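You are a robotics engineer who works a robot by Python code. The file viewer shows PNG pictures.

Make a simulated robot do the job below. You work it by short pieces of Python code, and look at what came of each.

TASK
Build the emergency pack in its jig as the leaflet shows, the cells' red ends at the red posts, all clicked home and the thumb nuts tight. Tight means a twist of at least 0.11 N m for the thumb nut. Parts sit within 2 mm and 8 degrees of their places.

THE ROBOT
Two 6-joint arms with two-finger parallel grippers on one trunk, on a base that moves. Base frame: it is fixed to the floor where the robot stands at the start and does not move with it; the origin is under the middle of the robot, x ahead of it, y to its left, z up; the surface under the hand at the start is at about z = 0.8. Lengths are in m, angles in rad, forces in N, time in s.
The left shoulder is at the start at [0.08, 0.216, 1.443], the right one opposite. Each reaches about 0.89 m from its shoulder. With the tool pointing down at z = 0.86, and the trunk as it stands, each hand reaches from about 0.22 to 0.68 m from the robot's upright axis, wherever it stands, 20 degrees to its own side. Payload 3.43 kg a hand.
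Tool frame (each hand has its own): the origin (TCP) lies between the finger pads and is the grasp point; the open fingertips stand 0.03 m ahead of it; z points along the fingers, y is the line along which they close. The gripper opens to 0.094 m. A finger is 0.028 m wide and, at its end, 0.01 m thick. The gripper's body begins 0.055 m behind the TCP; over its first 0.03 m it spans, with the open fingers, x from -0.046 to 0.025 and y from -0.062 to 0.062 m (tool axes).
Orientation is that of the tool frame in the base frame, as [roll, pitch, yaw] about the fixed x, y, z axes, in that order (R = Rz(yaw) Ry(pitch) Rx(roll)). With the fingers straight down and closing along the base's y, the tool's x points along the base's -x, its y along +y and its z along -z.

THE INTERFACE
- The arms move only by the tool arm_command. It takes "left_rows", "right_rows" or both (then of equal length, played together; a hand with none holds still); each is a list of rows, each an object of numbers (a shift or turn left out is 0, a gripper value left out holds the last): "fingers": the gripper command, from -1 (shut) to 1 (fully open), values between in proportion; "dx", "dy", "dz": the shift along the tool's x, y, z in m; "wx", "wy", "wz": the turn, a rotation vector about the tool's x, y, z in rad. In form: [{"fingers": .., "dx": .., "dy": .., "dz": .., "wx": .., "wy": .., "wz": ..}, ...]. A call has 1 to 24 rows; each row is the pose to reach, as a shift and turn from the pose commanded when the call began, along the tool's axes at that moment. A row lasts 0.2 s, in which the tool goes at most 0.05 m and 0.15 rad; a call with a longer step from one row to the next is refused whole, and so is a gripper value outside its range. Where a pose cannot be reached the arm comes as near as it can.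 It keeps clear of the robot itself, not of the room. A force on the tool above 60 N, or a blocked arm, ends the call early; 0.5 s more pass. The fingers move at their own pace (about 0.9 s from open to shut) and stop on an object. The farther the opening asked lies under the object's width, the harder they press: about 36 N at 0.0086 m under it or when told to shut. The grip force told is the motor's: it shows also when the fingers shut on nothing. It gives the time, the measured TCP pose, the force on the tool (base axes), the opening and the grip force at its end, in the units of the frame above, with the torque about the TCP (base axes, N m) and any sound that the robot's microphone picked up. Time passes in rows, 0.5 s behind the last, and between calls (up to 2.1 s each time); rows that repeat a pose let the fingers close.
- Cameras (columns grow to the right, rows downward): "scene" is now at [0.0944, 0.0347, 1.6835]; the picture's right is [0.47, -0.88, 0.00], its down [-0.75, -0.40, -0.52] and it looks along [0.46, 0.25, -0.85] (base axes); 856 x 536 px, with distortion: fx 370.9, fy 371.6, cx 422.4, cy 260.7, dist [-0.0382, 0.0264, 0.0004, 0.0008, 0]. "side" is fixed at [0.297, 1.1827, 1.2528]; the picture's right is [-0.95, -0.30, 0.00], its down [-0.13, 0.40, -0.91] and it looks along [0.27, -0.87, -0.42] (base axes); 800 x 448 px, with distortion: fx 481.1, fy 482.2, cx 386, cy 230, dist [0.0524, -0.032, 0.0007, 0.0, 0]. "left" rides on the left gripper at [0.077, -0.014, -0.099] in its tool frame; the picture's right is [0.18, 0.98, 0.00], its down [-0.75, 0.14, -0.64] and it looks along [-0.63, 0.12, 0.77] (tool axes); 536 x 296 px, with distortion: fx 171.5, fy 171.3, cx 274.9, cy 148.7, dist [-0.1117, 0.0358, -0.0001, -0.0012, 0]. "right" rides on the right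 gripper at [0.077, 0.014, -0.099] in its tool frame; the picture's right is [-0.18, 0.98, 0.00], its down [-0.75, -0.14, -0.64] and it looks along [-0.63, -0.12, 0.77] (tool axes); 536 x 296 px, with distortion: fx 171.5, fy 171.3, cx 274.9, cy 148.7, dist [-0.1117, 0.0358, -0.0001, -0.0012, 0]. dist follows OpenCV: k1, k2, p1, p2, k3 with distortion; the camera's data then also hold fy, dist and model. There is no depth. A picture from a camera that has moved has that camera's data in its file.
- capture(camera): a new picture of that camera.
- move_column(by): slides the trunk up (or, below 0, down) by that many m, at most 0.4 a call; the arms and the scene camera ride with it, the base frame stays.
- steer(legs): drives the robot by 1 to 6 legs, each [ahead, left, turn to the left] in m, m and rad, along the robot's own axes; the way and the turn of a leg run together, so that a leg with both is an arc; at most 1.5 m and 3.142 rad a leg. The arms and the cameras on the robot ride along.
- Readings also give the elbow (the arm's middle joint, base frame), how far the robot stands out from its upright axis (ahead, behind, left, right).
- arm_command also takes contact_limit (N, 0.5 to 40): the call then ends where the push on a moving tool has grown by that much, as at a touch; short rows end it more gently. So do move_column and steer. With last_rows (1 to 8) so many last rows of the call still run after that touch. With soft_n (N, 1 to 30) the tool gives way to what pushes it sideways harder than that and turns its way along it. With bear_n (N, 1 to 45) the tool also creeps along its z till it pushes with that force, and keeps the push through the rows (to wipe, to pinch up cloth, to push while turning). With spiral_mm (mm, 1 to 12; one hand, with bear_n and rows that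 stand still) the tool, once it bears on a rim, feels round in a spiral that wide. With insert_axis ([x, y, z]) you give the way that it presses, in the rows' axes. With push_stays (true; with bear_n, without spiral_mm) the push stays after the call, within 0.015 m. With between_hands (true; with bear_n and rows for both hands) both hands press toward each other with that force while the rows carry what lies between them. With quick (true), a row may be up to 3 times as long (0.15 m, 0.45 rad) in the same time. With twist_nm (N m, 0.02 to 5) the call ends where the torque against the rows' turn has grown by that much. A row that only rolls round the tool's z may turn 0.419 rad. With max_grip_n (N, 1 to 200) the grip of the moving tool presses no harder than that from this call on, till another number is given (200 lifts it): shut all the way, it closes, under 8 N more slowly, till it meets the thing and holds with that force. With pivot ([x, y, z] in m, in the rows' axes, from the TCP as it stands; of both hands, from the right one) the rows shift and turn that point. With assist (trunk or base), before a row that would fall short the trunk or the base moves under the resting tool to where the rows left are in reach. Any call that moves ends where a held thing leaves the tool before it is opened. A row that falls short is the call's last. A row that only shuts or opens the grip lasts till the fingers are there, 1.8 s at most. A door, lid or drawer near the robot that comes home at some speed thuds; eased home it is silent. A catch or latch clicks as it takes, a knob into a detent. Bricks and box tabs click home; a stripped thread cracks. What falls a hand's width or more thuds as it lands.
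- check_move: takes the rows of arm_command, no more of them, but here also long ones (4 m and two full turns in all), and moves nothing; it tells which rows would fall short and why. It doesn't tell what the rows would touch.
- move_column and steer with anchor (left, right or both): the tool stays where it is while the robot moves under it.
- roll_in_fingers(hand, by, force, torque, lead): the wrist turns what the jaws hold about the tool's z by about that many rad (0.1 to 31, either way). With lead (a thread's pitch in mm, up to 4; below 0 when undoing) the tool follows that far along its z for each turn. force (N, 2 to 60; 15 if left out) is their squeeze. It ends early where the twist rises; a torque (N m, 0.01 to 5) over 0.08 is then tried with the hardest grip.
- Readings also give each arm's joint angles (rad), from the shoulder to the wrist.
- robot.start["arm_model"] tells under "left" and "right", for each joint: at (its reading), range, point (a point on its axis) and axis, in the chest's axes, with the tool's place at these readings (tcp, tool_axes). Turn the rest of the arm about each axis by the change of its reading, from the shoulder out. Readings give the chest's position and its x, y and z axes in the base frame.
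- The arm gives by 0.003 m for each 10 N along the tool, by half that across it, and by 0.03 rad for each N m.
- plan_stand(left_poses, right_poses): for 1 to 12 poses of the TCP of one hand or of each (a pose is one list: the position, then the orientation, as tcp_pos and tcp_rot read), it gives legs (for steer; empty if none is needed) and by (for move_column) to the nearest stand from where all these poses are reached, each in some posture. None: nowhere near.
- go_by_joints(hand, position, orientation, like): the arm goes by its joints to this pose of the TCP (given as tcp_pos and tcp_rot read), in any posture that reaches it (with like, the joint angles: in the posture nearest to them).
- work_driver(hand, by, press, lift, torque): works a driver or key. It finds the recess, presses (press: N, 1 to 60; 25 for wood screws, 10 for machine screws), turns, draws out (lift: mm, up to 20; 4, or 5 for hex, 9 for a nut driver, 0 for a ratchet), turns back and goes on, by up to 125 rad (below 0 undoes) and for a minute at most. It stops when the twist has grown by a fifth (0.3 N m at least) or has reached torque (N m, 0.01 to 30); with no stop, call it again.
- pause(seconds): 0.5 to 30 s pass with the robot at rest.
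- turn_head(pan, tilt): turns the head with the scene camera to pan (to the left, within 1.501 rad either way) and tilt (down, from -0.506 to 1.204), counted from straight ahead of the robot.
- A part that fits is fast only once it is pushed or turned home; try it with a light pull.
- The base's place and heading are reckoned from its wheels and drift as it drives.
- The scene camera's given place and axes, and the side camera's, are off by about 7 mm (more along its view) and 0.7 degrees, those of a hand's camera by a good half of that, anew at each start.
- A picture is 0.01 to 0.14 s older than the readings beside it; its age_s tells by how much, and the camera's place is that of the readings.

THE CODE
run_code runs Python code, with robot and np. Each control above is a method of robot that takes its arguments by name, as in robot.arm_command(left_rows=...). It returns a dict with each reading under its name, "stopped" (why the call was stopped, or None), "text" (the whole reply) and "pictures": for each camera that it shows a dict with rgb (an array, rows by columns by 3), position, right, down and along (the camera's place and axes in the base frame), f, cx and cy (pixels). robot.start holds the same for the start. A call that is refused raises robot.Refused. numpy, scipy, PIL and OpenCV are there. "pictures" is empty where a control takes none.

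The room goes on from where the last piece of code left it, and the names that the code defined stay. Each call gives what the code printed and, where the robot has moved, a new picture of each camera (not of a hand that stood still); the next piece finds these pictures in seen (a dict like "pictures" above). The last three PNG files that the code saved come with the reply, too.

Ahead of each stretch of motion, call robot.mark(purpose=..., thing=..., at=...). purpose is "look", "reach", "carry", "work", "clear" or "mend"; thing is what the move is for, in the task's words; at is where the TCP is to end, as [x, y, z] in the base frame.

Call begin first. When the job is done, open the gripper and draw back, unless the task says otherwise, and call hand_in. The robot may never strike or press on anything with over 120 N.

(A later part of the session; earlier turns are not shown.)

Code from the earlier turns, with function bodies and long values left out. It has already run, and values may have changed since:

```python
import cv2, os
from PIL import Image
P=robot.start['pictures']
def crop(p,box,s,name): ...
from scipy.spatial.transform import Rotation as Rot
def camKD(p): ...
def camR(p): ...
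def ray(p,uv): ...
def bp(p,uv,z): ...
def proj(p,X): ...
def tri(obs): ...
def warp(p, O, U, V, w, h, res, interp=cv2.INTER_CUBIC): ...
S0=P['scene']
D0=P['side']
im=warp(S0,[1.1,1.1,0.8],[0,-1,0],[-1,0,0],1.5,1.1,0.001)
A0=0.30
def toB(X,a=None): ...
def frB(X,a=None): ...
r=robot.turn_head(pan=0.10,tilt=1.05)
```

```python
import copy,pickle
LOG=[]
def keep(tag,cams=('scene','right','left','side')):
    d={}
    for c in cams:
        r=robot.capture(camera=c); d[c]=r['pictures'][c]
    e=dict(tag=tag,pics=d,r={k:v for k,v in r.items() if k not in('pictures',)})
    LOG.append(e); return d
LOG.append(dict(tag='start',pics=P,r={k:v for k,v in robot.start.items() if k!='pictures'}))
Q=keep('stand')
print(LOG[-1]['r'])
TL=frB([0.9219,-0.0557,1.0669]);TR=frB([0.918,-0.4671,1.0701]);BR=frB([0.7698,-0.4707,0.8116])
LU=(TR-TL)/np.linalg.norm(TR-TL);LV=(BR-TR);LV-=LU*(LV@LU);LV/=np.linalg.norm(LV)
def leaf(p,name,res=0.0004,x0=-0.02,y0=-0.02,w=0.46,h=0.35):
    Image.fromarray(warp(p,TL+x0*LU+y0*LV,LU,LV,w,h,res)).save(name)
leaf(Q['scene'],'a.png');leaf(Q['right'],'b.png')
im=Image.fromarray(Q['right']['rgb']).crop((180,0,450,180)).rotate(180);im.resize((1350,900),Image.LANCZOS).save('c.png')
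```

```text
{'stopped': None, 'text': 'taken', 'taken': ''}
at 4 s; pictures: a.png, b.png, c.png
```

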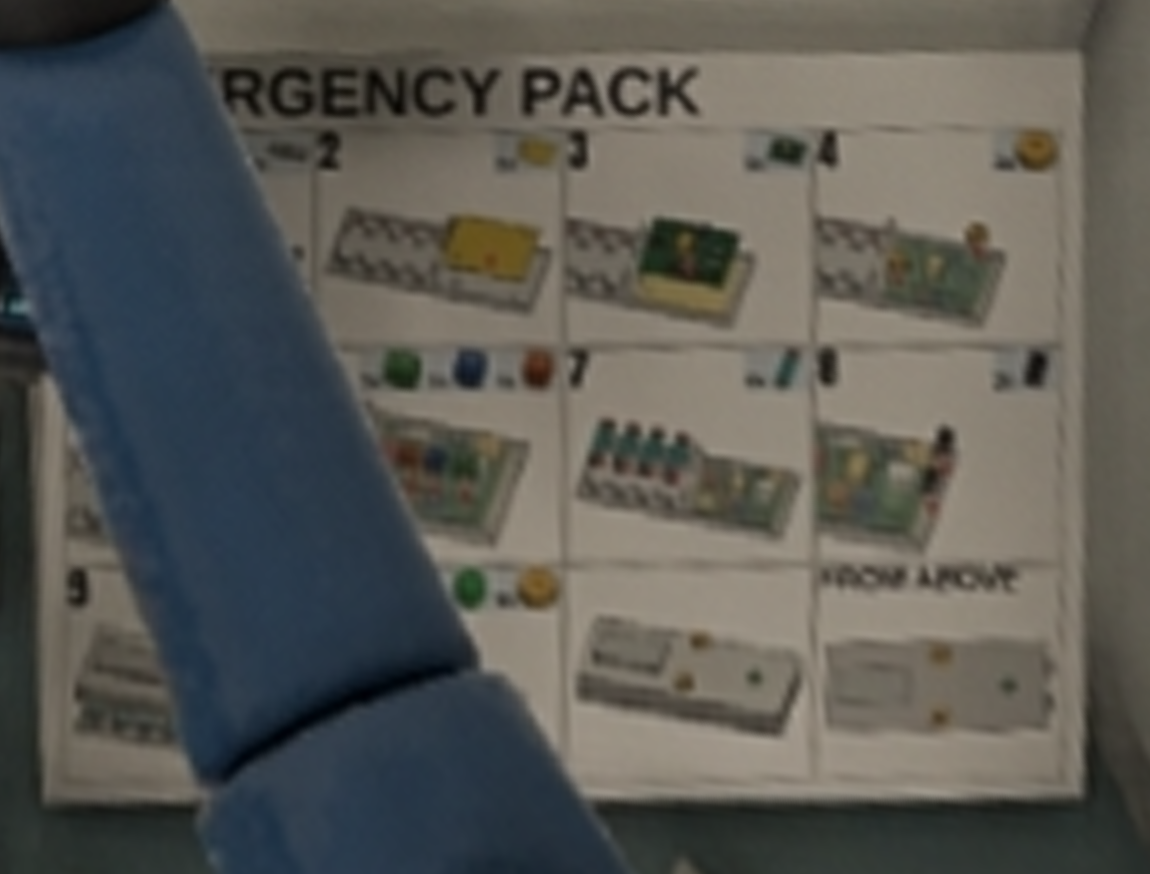

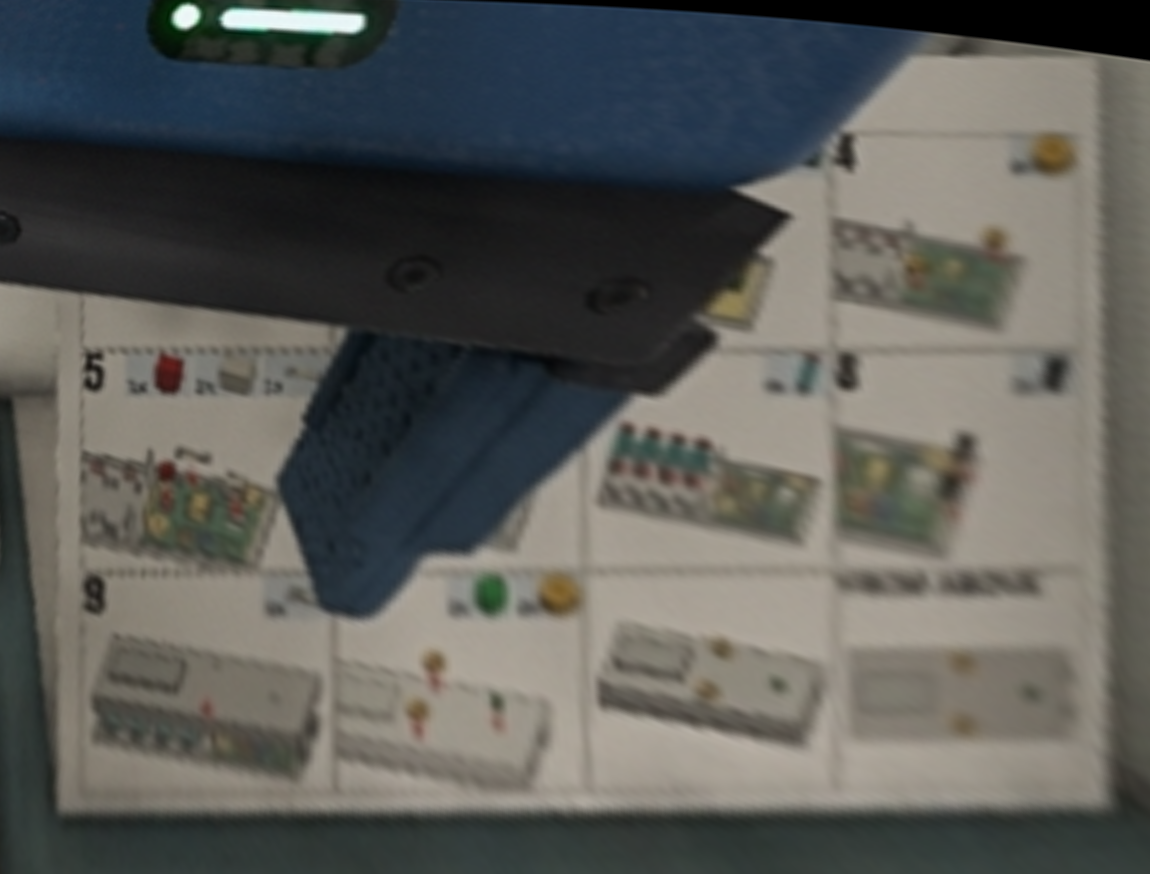

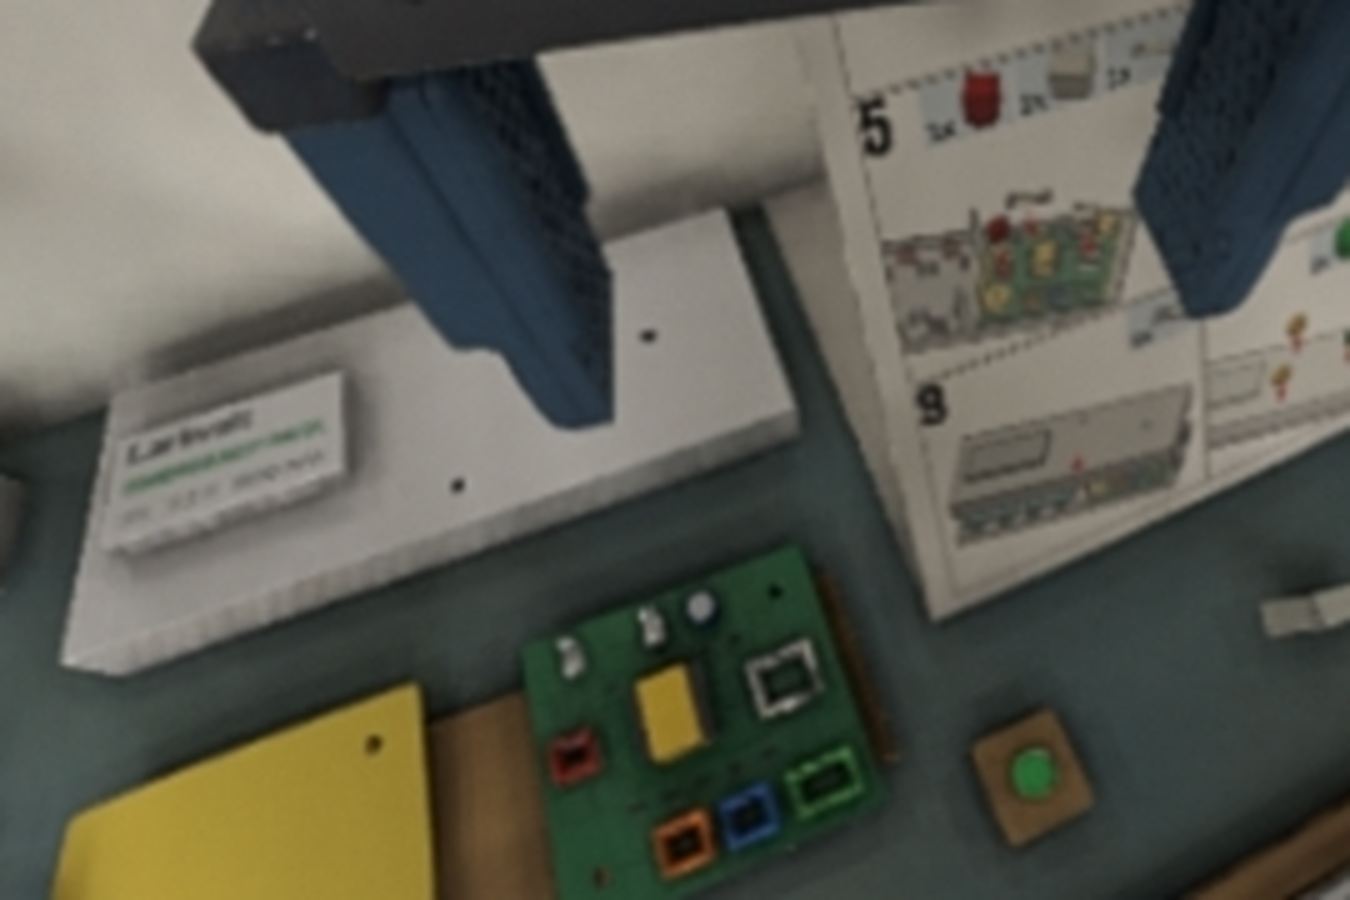

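```python
from scipy.spatial.transform import Slerp
ST={}
def upd(r):
    for k,v in r.items():
        if k not in('pictures','text'): ST[k]=v
upd(r if 'left_tcp_pos' in r else {})
ST.update({'left_tcp_pos':[0.5796,0.5834,0.9986],'left_tcp_rot':[3.14,0.002,-3.042],'right_tcp_pos':[0.7769,0.1901,1.0187],'right_tcp_rot':[-3.141,-0.001,-3.042]})
LOG[-1]['r']=dict(ST)
def RB(): return Rot.from_euler('z',A0).as_matrix()
def pose(h):   # bench frame
    return toB(ST[h+'_tcp_pos']), RB().T@Rot.from_euler('xyz',ST[h+'_tcp_rot']).as_matrix()
def Rd(psi=0,tilt=0,side=0):
    # psi: yaw (deg) ; tilt: fingers lean away from the camera side ; side: lean about the tool x
    return Rot.from_euler('z',psi,degrees=True).as_matrix()@Rot.from_euler('y',-tilt,degrees=True).as_matrix()@Rot.from_euler('x',side,degrees=True).as_matrix()@np.diag([-1.,1,-1])
def gcmd(gap): return float(np.clip(2*gap/0.094-1,-1,1))
def plan(h,wps,v=0.04,w=0.12,blend=0.03,n=None,g=None,gat=0.0,start=None):
    p0,R0=start if start is not None else pose(h)
    ps=[p0];Rs=[R0]
    for q in wps:
        ps.append(np.array(q[0],float));Rs.append(Rs[-1] if q[1] is None else q[1])
    ps=np.array(ps);rr=Rot.from_matrix(np.array(Rs))
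    seg=np.array([max(np.linalg.norm(ps[i+1]-ps[i])/v,(rr[i].inv()*rr[i+1]).magnitude()/w,1e-4) for i in range(len(ps)-1)])
    T=np.r_[0,np.cumsum(seg)];sl=Slerp(T,rr)
    def pos(t):
        for i in range(1,len(ps)-1):
            b=min(blend/v,seg[i-1]*0.5,seg[i]*0.5)
            if abs(t-T[i])<b:
                s=(t-T[i]+b)/(2*b)
                a=ps[i]+(ps[i-1]-ps[i])*b/seg[i-1];c=ps[i]+(ps[i+1]-ps[i])*b/seg[i]
                return (1-s)**2*a+2*s*(1-s)*ps[i]+s*s*c
        return np.array([np.interp(t,T,ps[:,k]) for k in range(3)])
    N=n or int(np.ceil(T[-1]+(2.0 if T[-1]>2 else 0.9)))
    wt=np.ones(N)
    if N>=4: wt[0]=0.55;wt[-1]=0.3;wt[-2]=0.7
    elif N>=2: wt[-1]=0.6
    ts=np.cumsum(wt)/wt.sum()*T[-1];ts=np.minimum(ts,T[-1])
    rows=[]
    for i,t in enumerate(ts):
        d=R0.T@(pos(t)-p0);wv=Rot.from_matrix(R0.T@sl(t).as_matrix()).as_rotvec()
        row=dict(dx=d[0],dy=d[1],dz=d[2],wx=wv[0],wy=wv[1],wz=wv[2]);row={k:float(x) for k,x in row.items()}
        if g is not None and i>=gat*(N-1): row['fingers']=gcmd(g)
        rows.append(row)
    return rows
def show(h):
    p,R=pose(h);e=Rot.from_matrix(R@np.diag([-1.,1,-1])).as_euler('xyz',degrees=True)
    print(h,'t',ST.get('t'),'p',p,'rpy',e.round(2),'F',toB(ST[h+'_force']).round(1),'M',toB(ST[h+'_torque']).round(2),'gap',ST[h+'_finger_gap'],'gf',ST[h+'_gripper_force'],'chest z',ST['chest position'][2])
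KNOWN=('t:','left_','right_','trunk travel','robot x','stands out','chest','head pan')
def rep(r,hs):
    upd(r)
    ex=[l for l in r['text'].split('\n') if not l.startswith(KNOWN)]
    if r.get('stopped') or ex: print('>>',r.get('stopped'),ex)
    for h in hs: show(h)
    return r
def cmd(h,rows,**k): return rep(robot.arm_command(**{h+'_rows':rows},**k),[h])
def go(h,wps,v=0.04,w=0.12,blend=0.03,n=None,g=None,gat=0.0,hold=0,**k):
    rows=plan(h,wps,v,w,blend,n,g,gat); rows+= [dict(rows[-1])]*hold
    return cmd(h,rows,**k)
def chk(h,wps,**k):
    r=robot.check_move(**{h+'_rows':plan(h,wps,**k)}); print(r['text']); return r
def mark(purpose,thing,at): robot.mark(purpose=purpose,thing=thing,at=[round(float(x),4) for x in frB(at)])
def keep(tag,cams=('scene','right','left','side')):
    d={c:robot.capture(camera=c)['pictures'][c] for c in cams}
    LOG.append(dict(tag=tag,pics=d,r=dict(ST))); print('log',len(LOG)-1,tag); return d
def top(p,z,u0,u1,v0,v1,res,name=None,grid=0.01):
    # top view: up = +u, right = -v
    im=warp(p,frB([u1,v1,z]),frB([0,-1,0]),frB([-1,0,0]),v1-v0,u1-u0,res).copy()
    if grid:
        for u in np.arange(np.ceil(u0/grid),np.floor(u1/grid)+1)*grid:
            y=int(round((u1-u)/res));cv2.line(im,(0,y),(8,y),(255,255,0),1);cv2.putText(im,'%.2f'%u,(10,y+4),0,0.4,(255,255,0),1)
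        for vv in np.arange(np.ceil(v0/grid),np.floor(v1/grid)+1)*grid:
            x=int(round((v1-vv)/res));cv2.line(im,(x,0),(x,8),(255,255,0),1);cv2.putText(im,'%.2f'%vv,(x-16,20),0,0.4,(255,255,0),1)
    if name: Image.fromarray(im).save(name)
    return im
top(Q['scene'],0.805,0.5,1.0,-0.45,0.7,0.0007,'a.png',0.05)
print(pose('left'),pose('right'))
for tgt in ([0.61,-0.31,0.83],[0.61,-0.27,0.83],[0.88,0.15,0.84],[0.59,0.305,0.82],[0.59,0.305,0.95],[0.67,0.61,0.82]):
    print(tgt);chk('left',[(tgt,Rd())],n=20)
```

```text
(array([0.7261, 0.3861, 0.9986]), array([[-0.98  ,  0.1991,  0.0023],
       [ 0.1991,  0.98  ,  0.0012],
       [-0.002 ,  0.0016, -1.    ]])) (array([ 0.7984, -0.048 ,  1.0187]), array([[-0.98  ,  0.1991, -0.0011],
       [ 0.1991,  0.98  , -0.0004],
       [ 0.001 , -0.0006, -1.    ]]))
[0.61, -0.31, 0.83]
left hand would fall short: row 18, 19, 20 (row 18: the arm would meet the other arm; short by 0.019 m and 0.0 rad; no clear posture reaches the last pose from here; it does with the base 0.071 m ahead and -0.071 to the left; with assist the robot looks for a place from which the rows are in reach)
[0.61, -0.27, 0.83]
left hand would fall short: row 19, 20 (row 19: the arm would meet the other arm; short by 0.003 m and 0.0 rad; no clear posture reaches the last pose from here; it does with the base 0.0 m ahead and -0.1 to the left; it does with the tool turned by [-0.506, -0.157, 0.0] rad about the base axes; with assist the robot looks for a place from which the rows are in reach)
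[0.88, 0.15, 0.84]
every row is in reach
[0.59, 0.305, 0.82]
every row is in reach
[0.59, 0.305, 0.95]
every row is in reach
[0.67, 0.61, 0.82]
every row is in reach
at 4 s; pictures: scene, side, a.png
```

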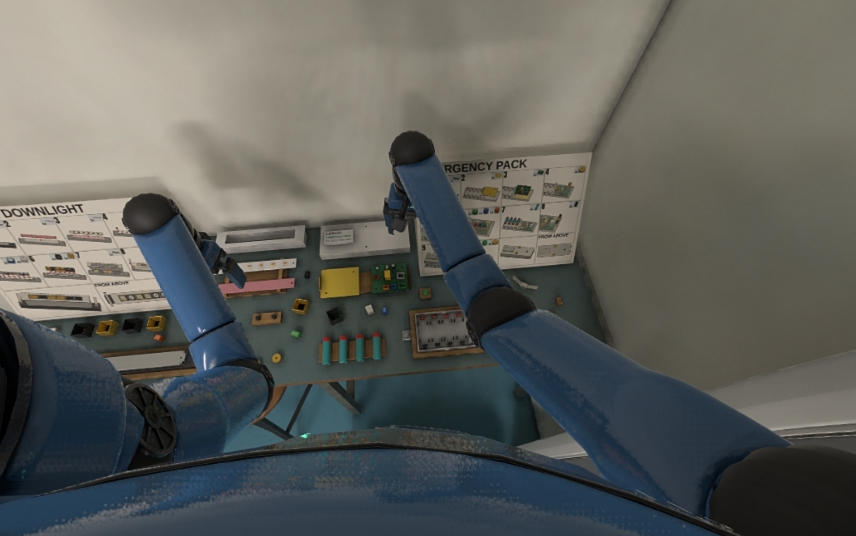

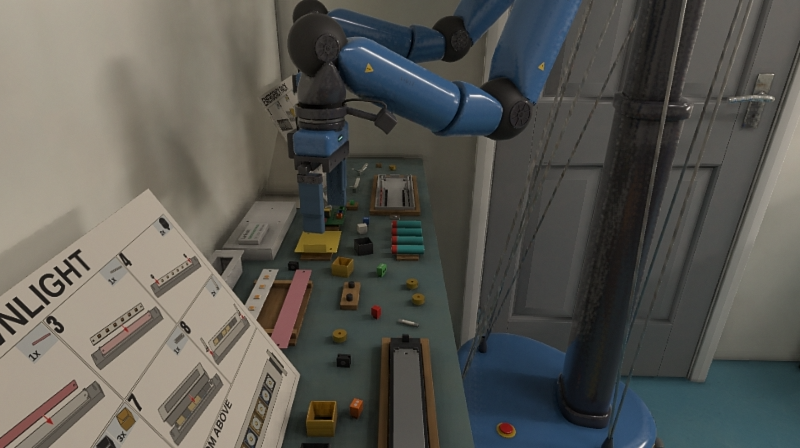

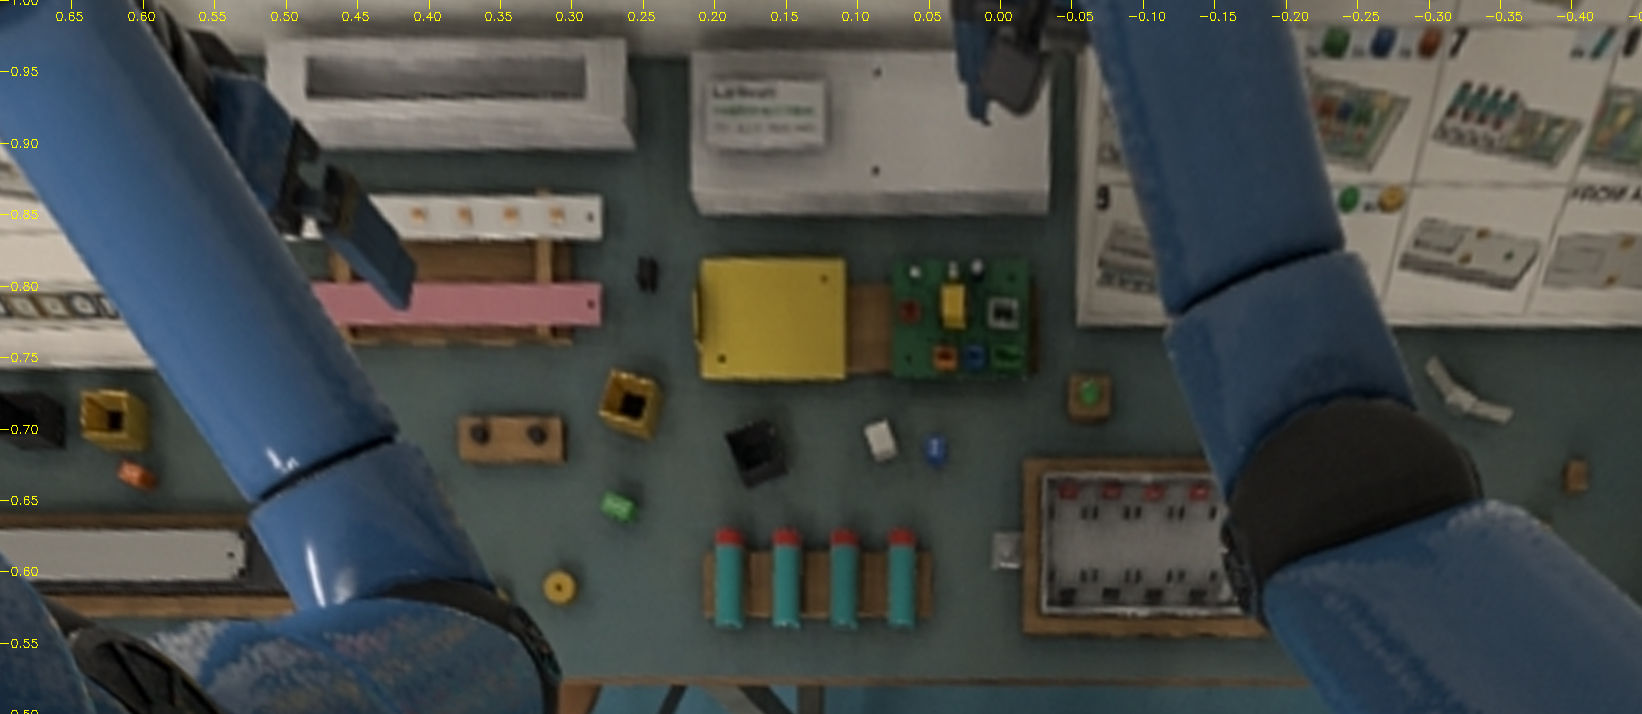

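```python
tgt=[0.822,-0.32,1.035]
chk('right',[(tgt,Rd(0,30))])
mark('look','the emergency pack leaflet',tgt)
r=go('right',[(tgt,Rd(0,30))],g=0.03)
Q=keep('leaflet')
leaf(Q['right'],'a.png',res=0.0003);leaf(Q['scene'],'b.png')
```

```text
every row is in reach
>> None ["right joints allow a turn about the tool's z of: [3.142, -2.793]"]
right t 6.3 p [ 0.8202 -0.3197  1.0364] rpy [  0.15 -30.02   0.03] F [-0.5  0.4  0.4] M [ 0.02  0.   -0.03] gap 0.0304 gf 0.0 chest z 1.443
log 2 leaflet
at 6 s; pictures: scene, right, side, a.png, b.png
```

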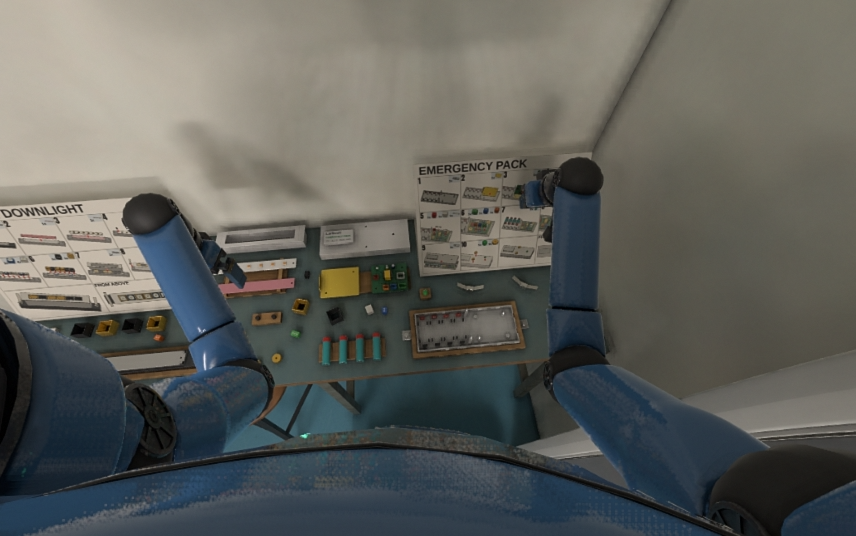

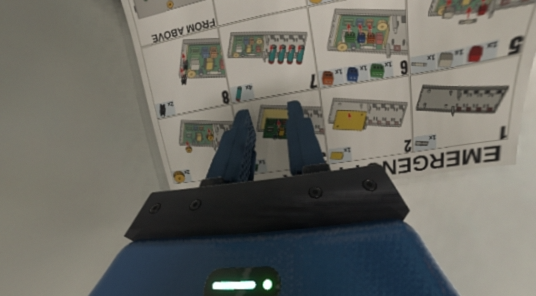

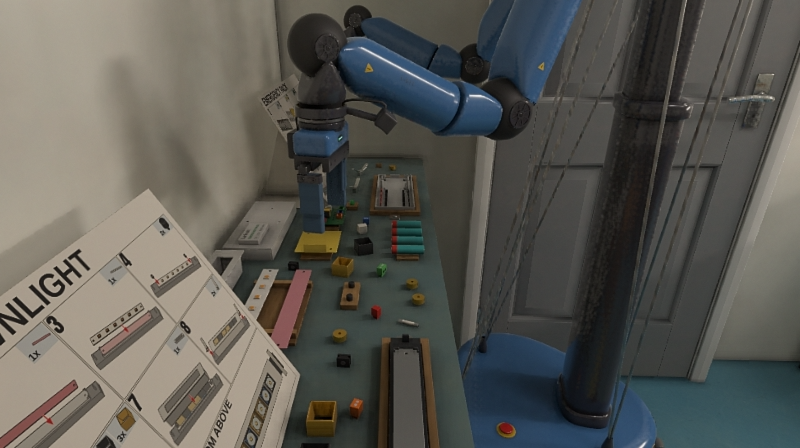

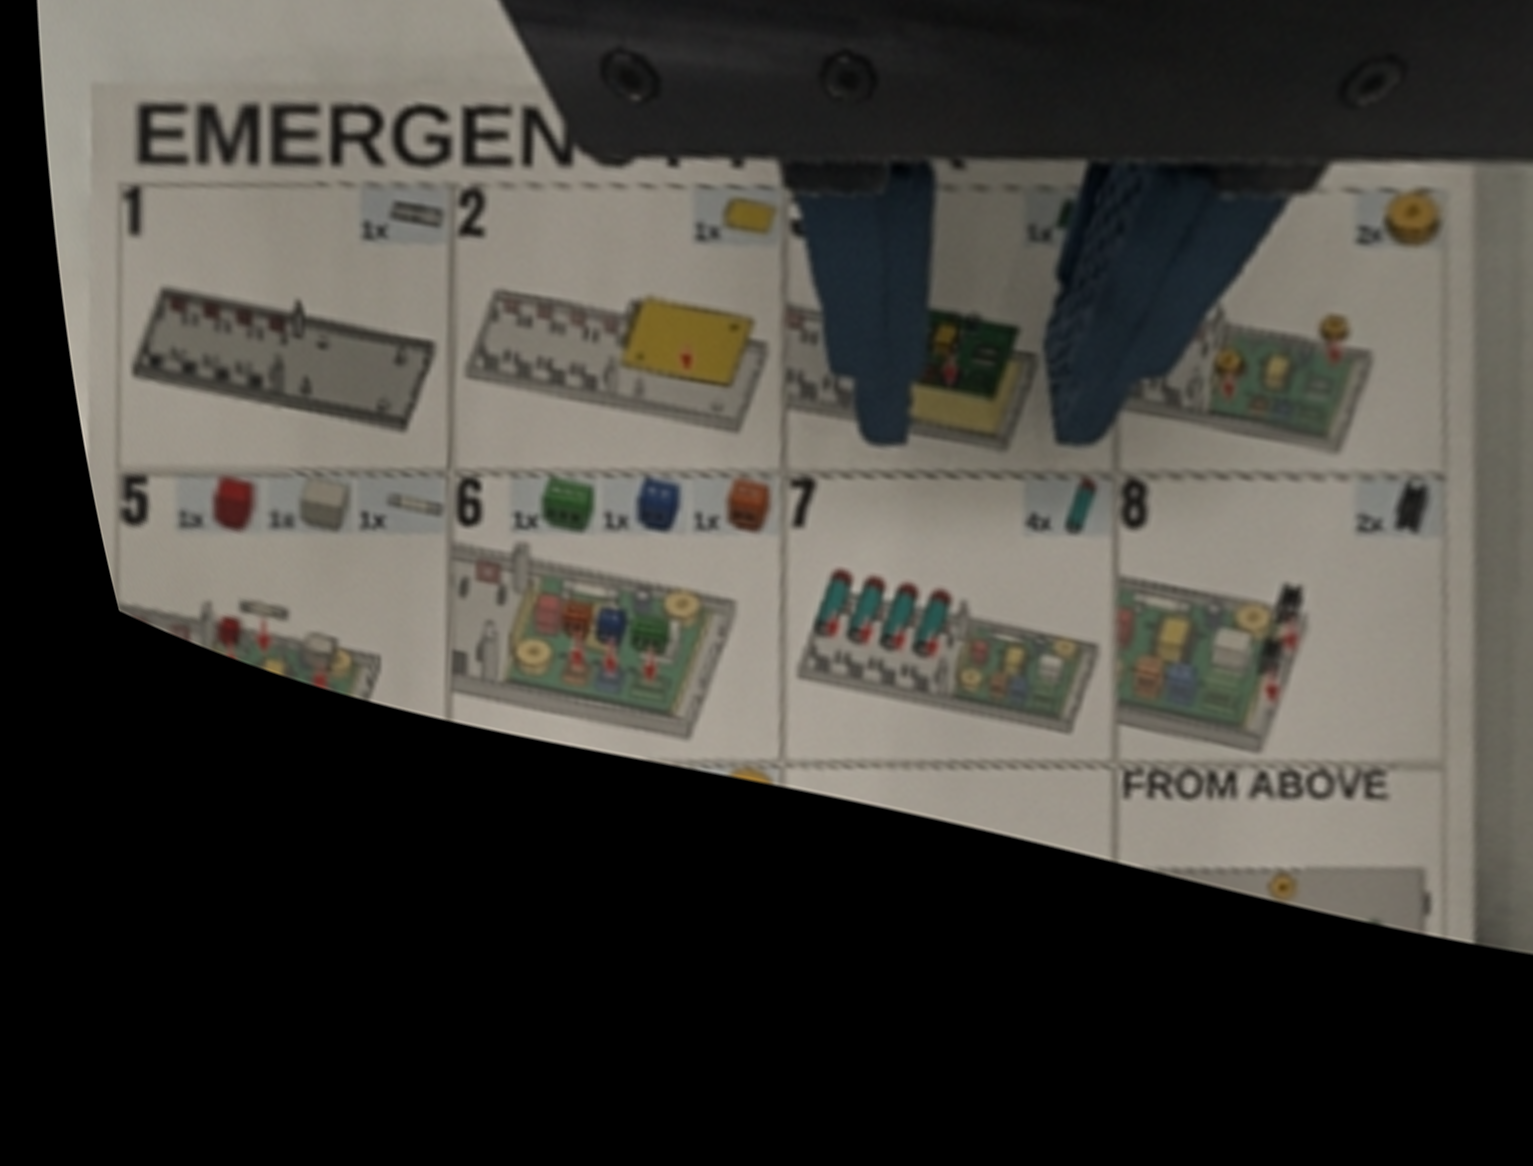

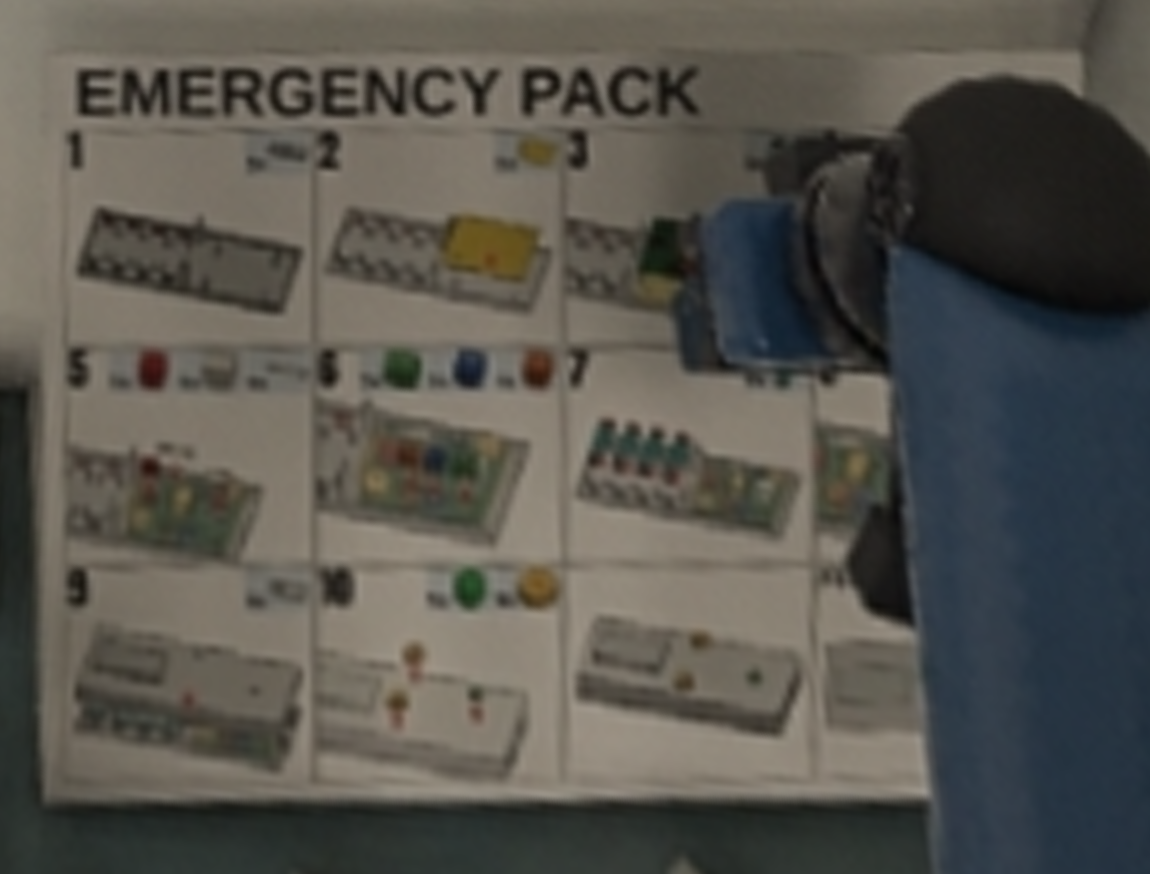

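```python
def enh(im,g=1.5):
    return np.clip(im.astype(float)*g,0,255).astype(np.uint8)
im=warp(Q['right'],TL+0.01*LU+0.115*LV,LU,LV,0.21,0.10,0.00013);Image.fromarray(enh(im)).save('a.png')
im=warp(Q['right'],TL+0.21*LU+0.115*LV,LU,LV,0.21,0.10,0.00013);Image.fromarray(enh(im)).save('b.png')
im=top(Q['scene'],0.815,0.53,0.75,-0.42,0.02,0.0003,None,0.02);Image.fromarray(enh(im)).save('c.png')
```

```text
at 6 s; pictures: a.png, b.png, c.png
```

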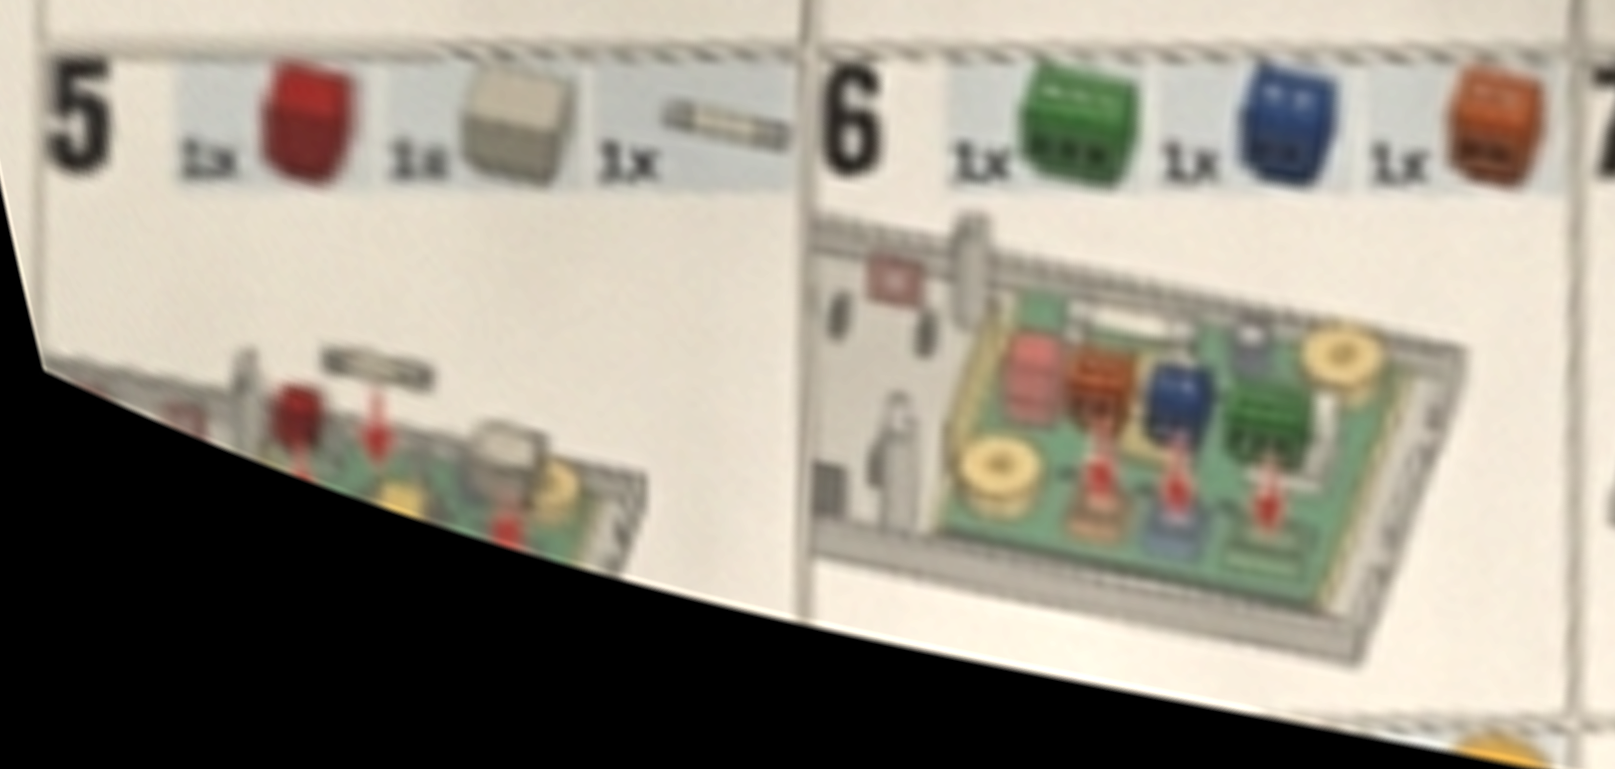

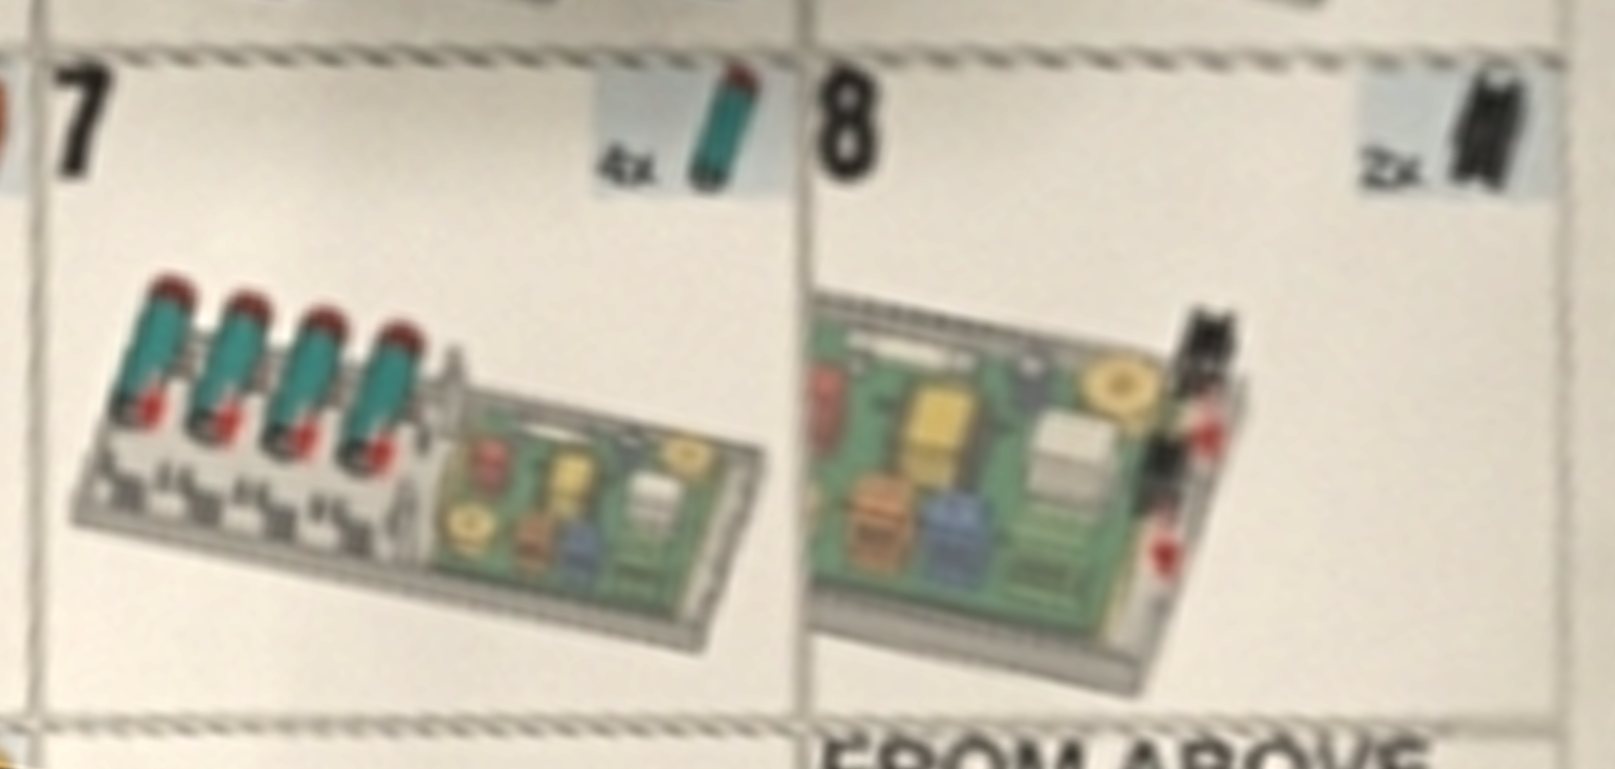

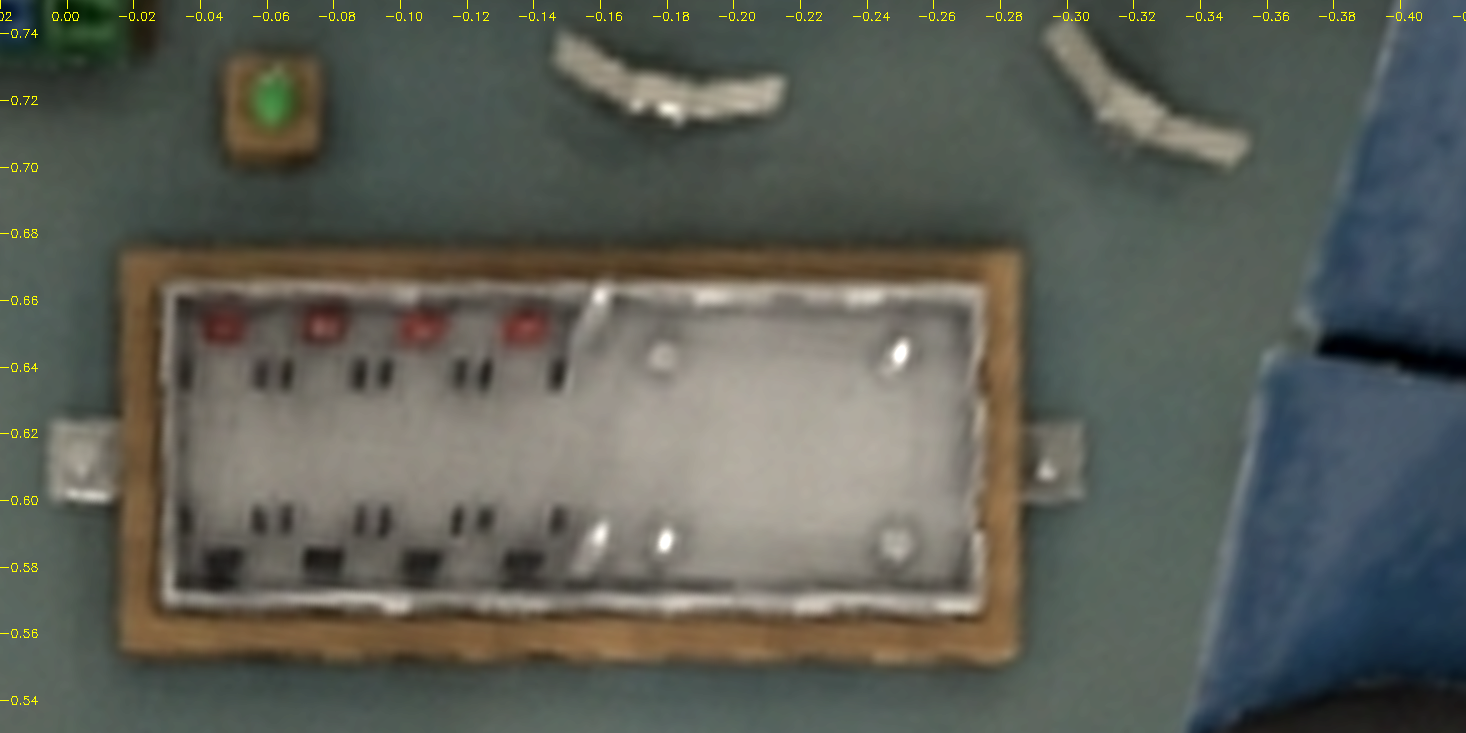

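```python
KNOWN=KNOWN+('left joints allow','right joints allow')
def go2(L,R_,**k):
    a=plan('left',**L);b=plan('right',**R_);n=max(len(a),len(b))
    a=plan('left',**{**L,'n':n});b=plan('right',**{**R_,'n':n})
    return rep(robot.arm_command(left_rows=a,right_rows=b,**k),['left','right'])
mark('reach','insulator sheet',[0.775,0.21,0.92])
r=go2(dict(wps=[([0.775,0.21,0.98],Rd())],g=0.03),dict(wps=[([0.665,-0.255,0.97],Rd())]))
Q=keep('hover1')
r=rep(robot.move_column(by=-0.06),['left','right'])
Q=keep('hover2')
crop(Q['right'],(150,0,450,170),5,'a.png');crop(Q['left'],(100,0,400,170),5,'b.png')
```

```text
left t 8.2 p [0.7726 0.2097 0.9794] rpy [0.26 0.11 0.09] F [0.1 0.4 0.7] M [0.05 0.   0.01] gap 0.03 gf 0.1 chest z 1.443
right t 8.2 p [ 0.6652 -0.2546  0.9677] rpy [-0.09 -0.23  0.09] F [ 0.5  0.4 -0.5] M [0.05 0.05 0.02] gap 0.0304 gf 0.0 chest z 1.443
log 3 hover1
left t 9.5 p [0.7744 0.209  0.921 ] rpy [0.26 0.   0.09] F [ 0.1 -0.8  0.2] M [-0.03  0.02  0.03] gap 0.03 gf 0.0 chest z 1.3831
right t 9.5 p [ 0.6649 -0.2553  0.9097] rpy [-0.09 -0.23  0.09] F [-0.3  0.3  0.1] M [-0.01  0.04  0.02] gap 0.0304 gf 0.0 chest z 1.3831
log 4 hover2
at 9 s; pictures: scene, right, left, side, a.png, b.png
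```

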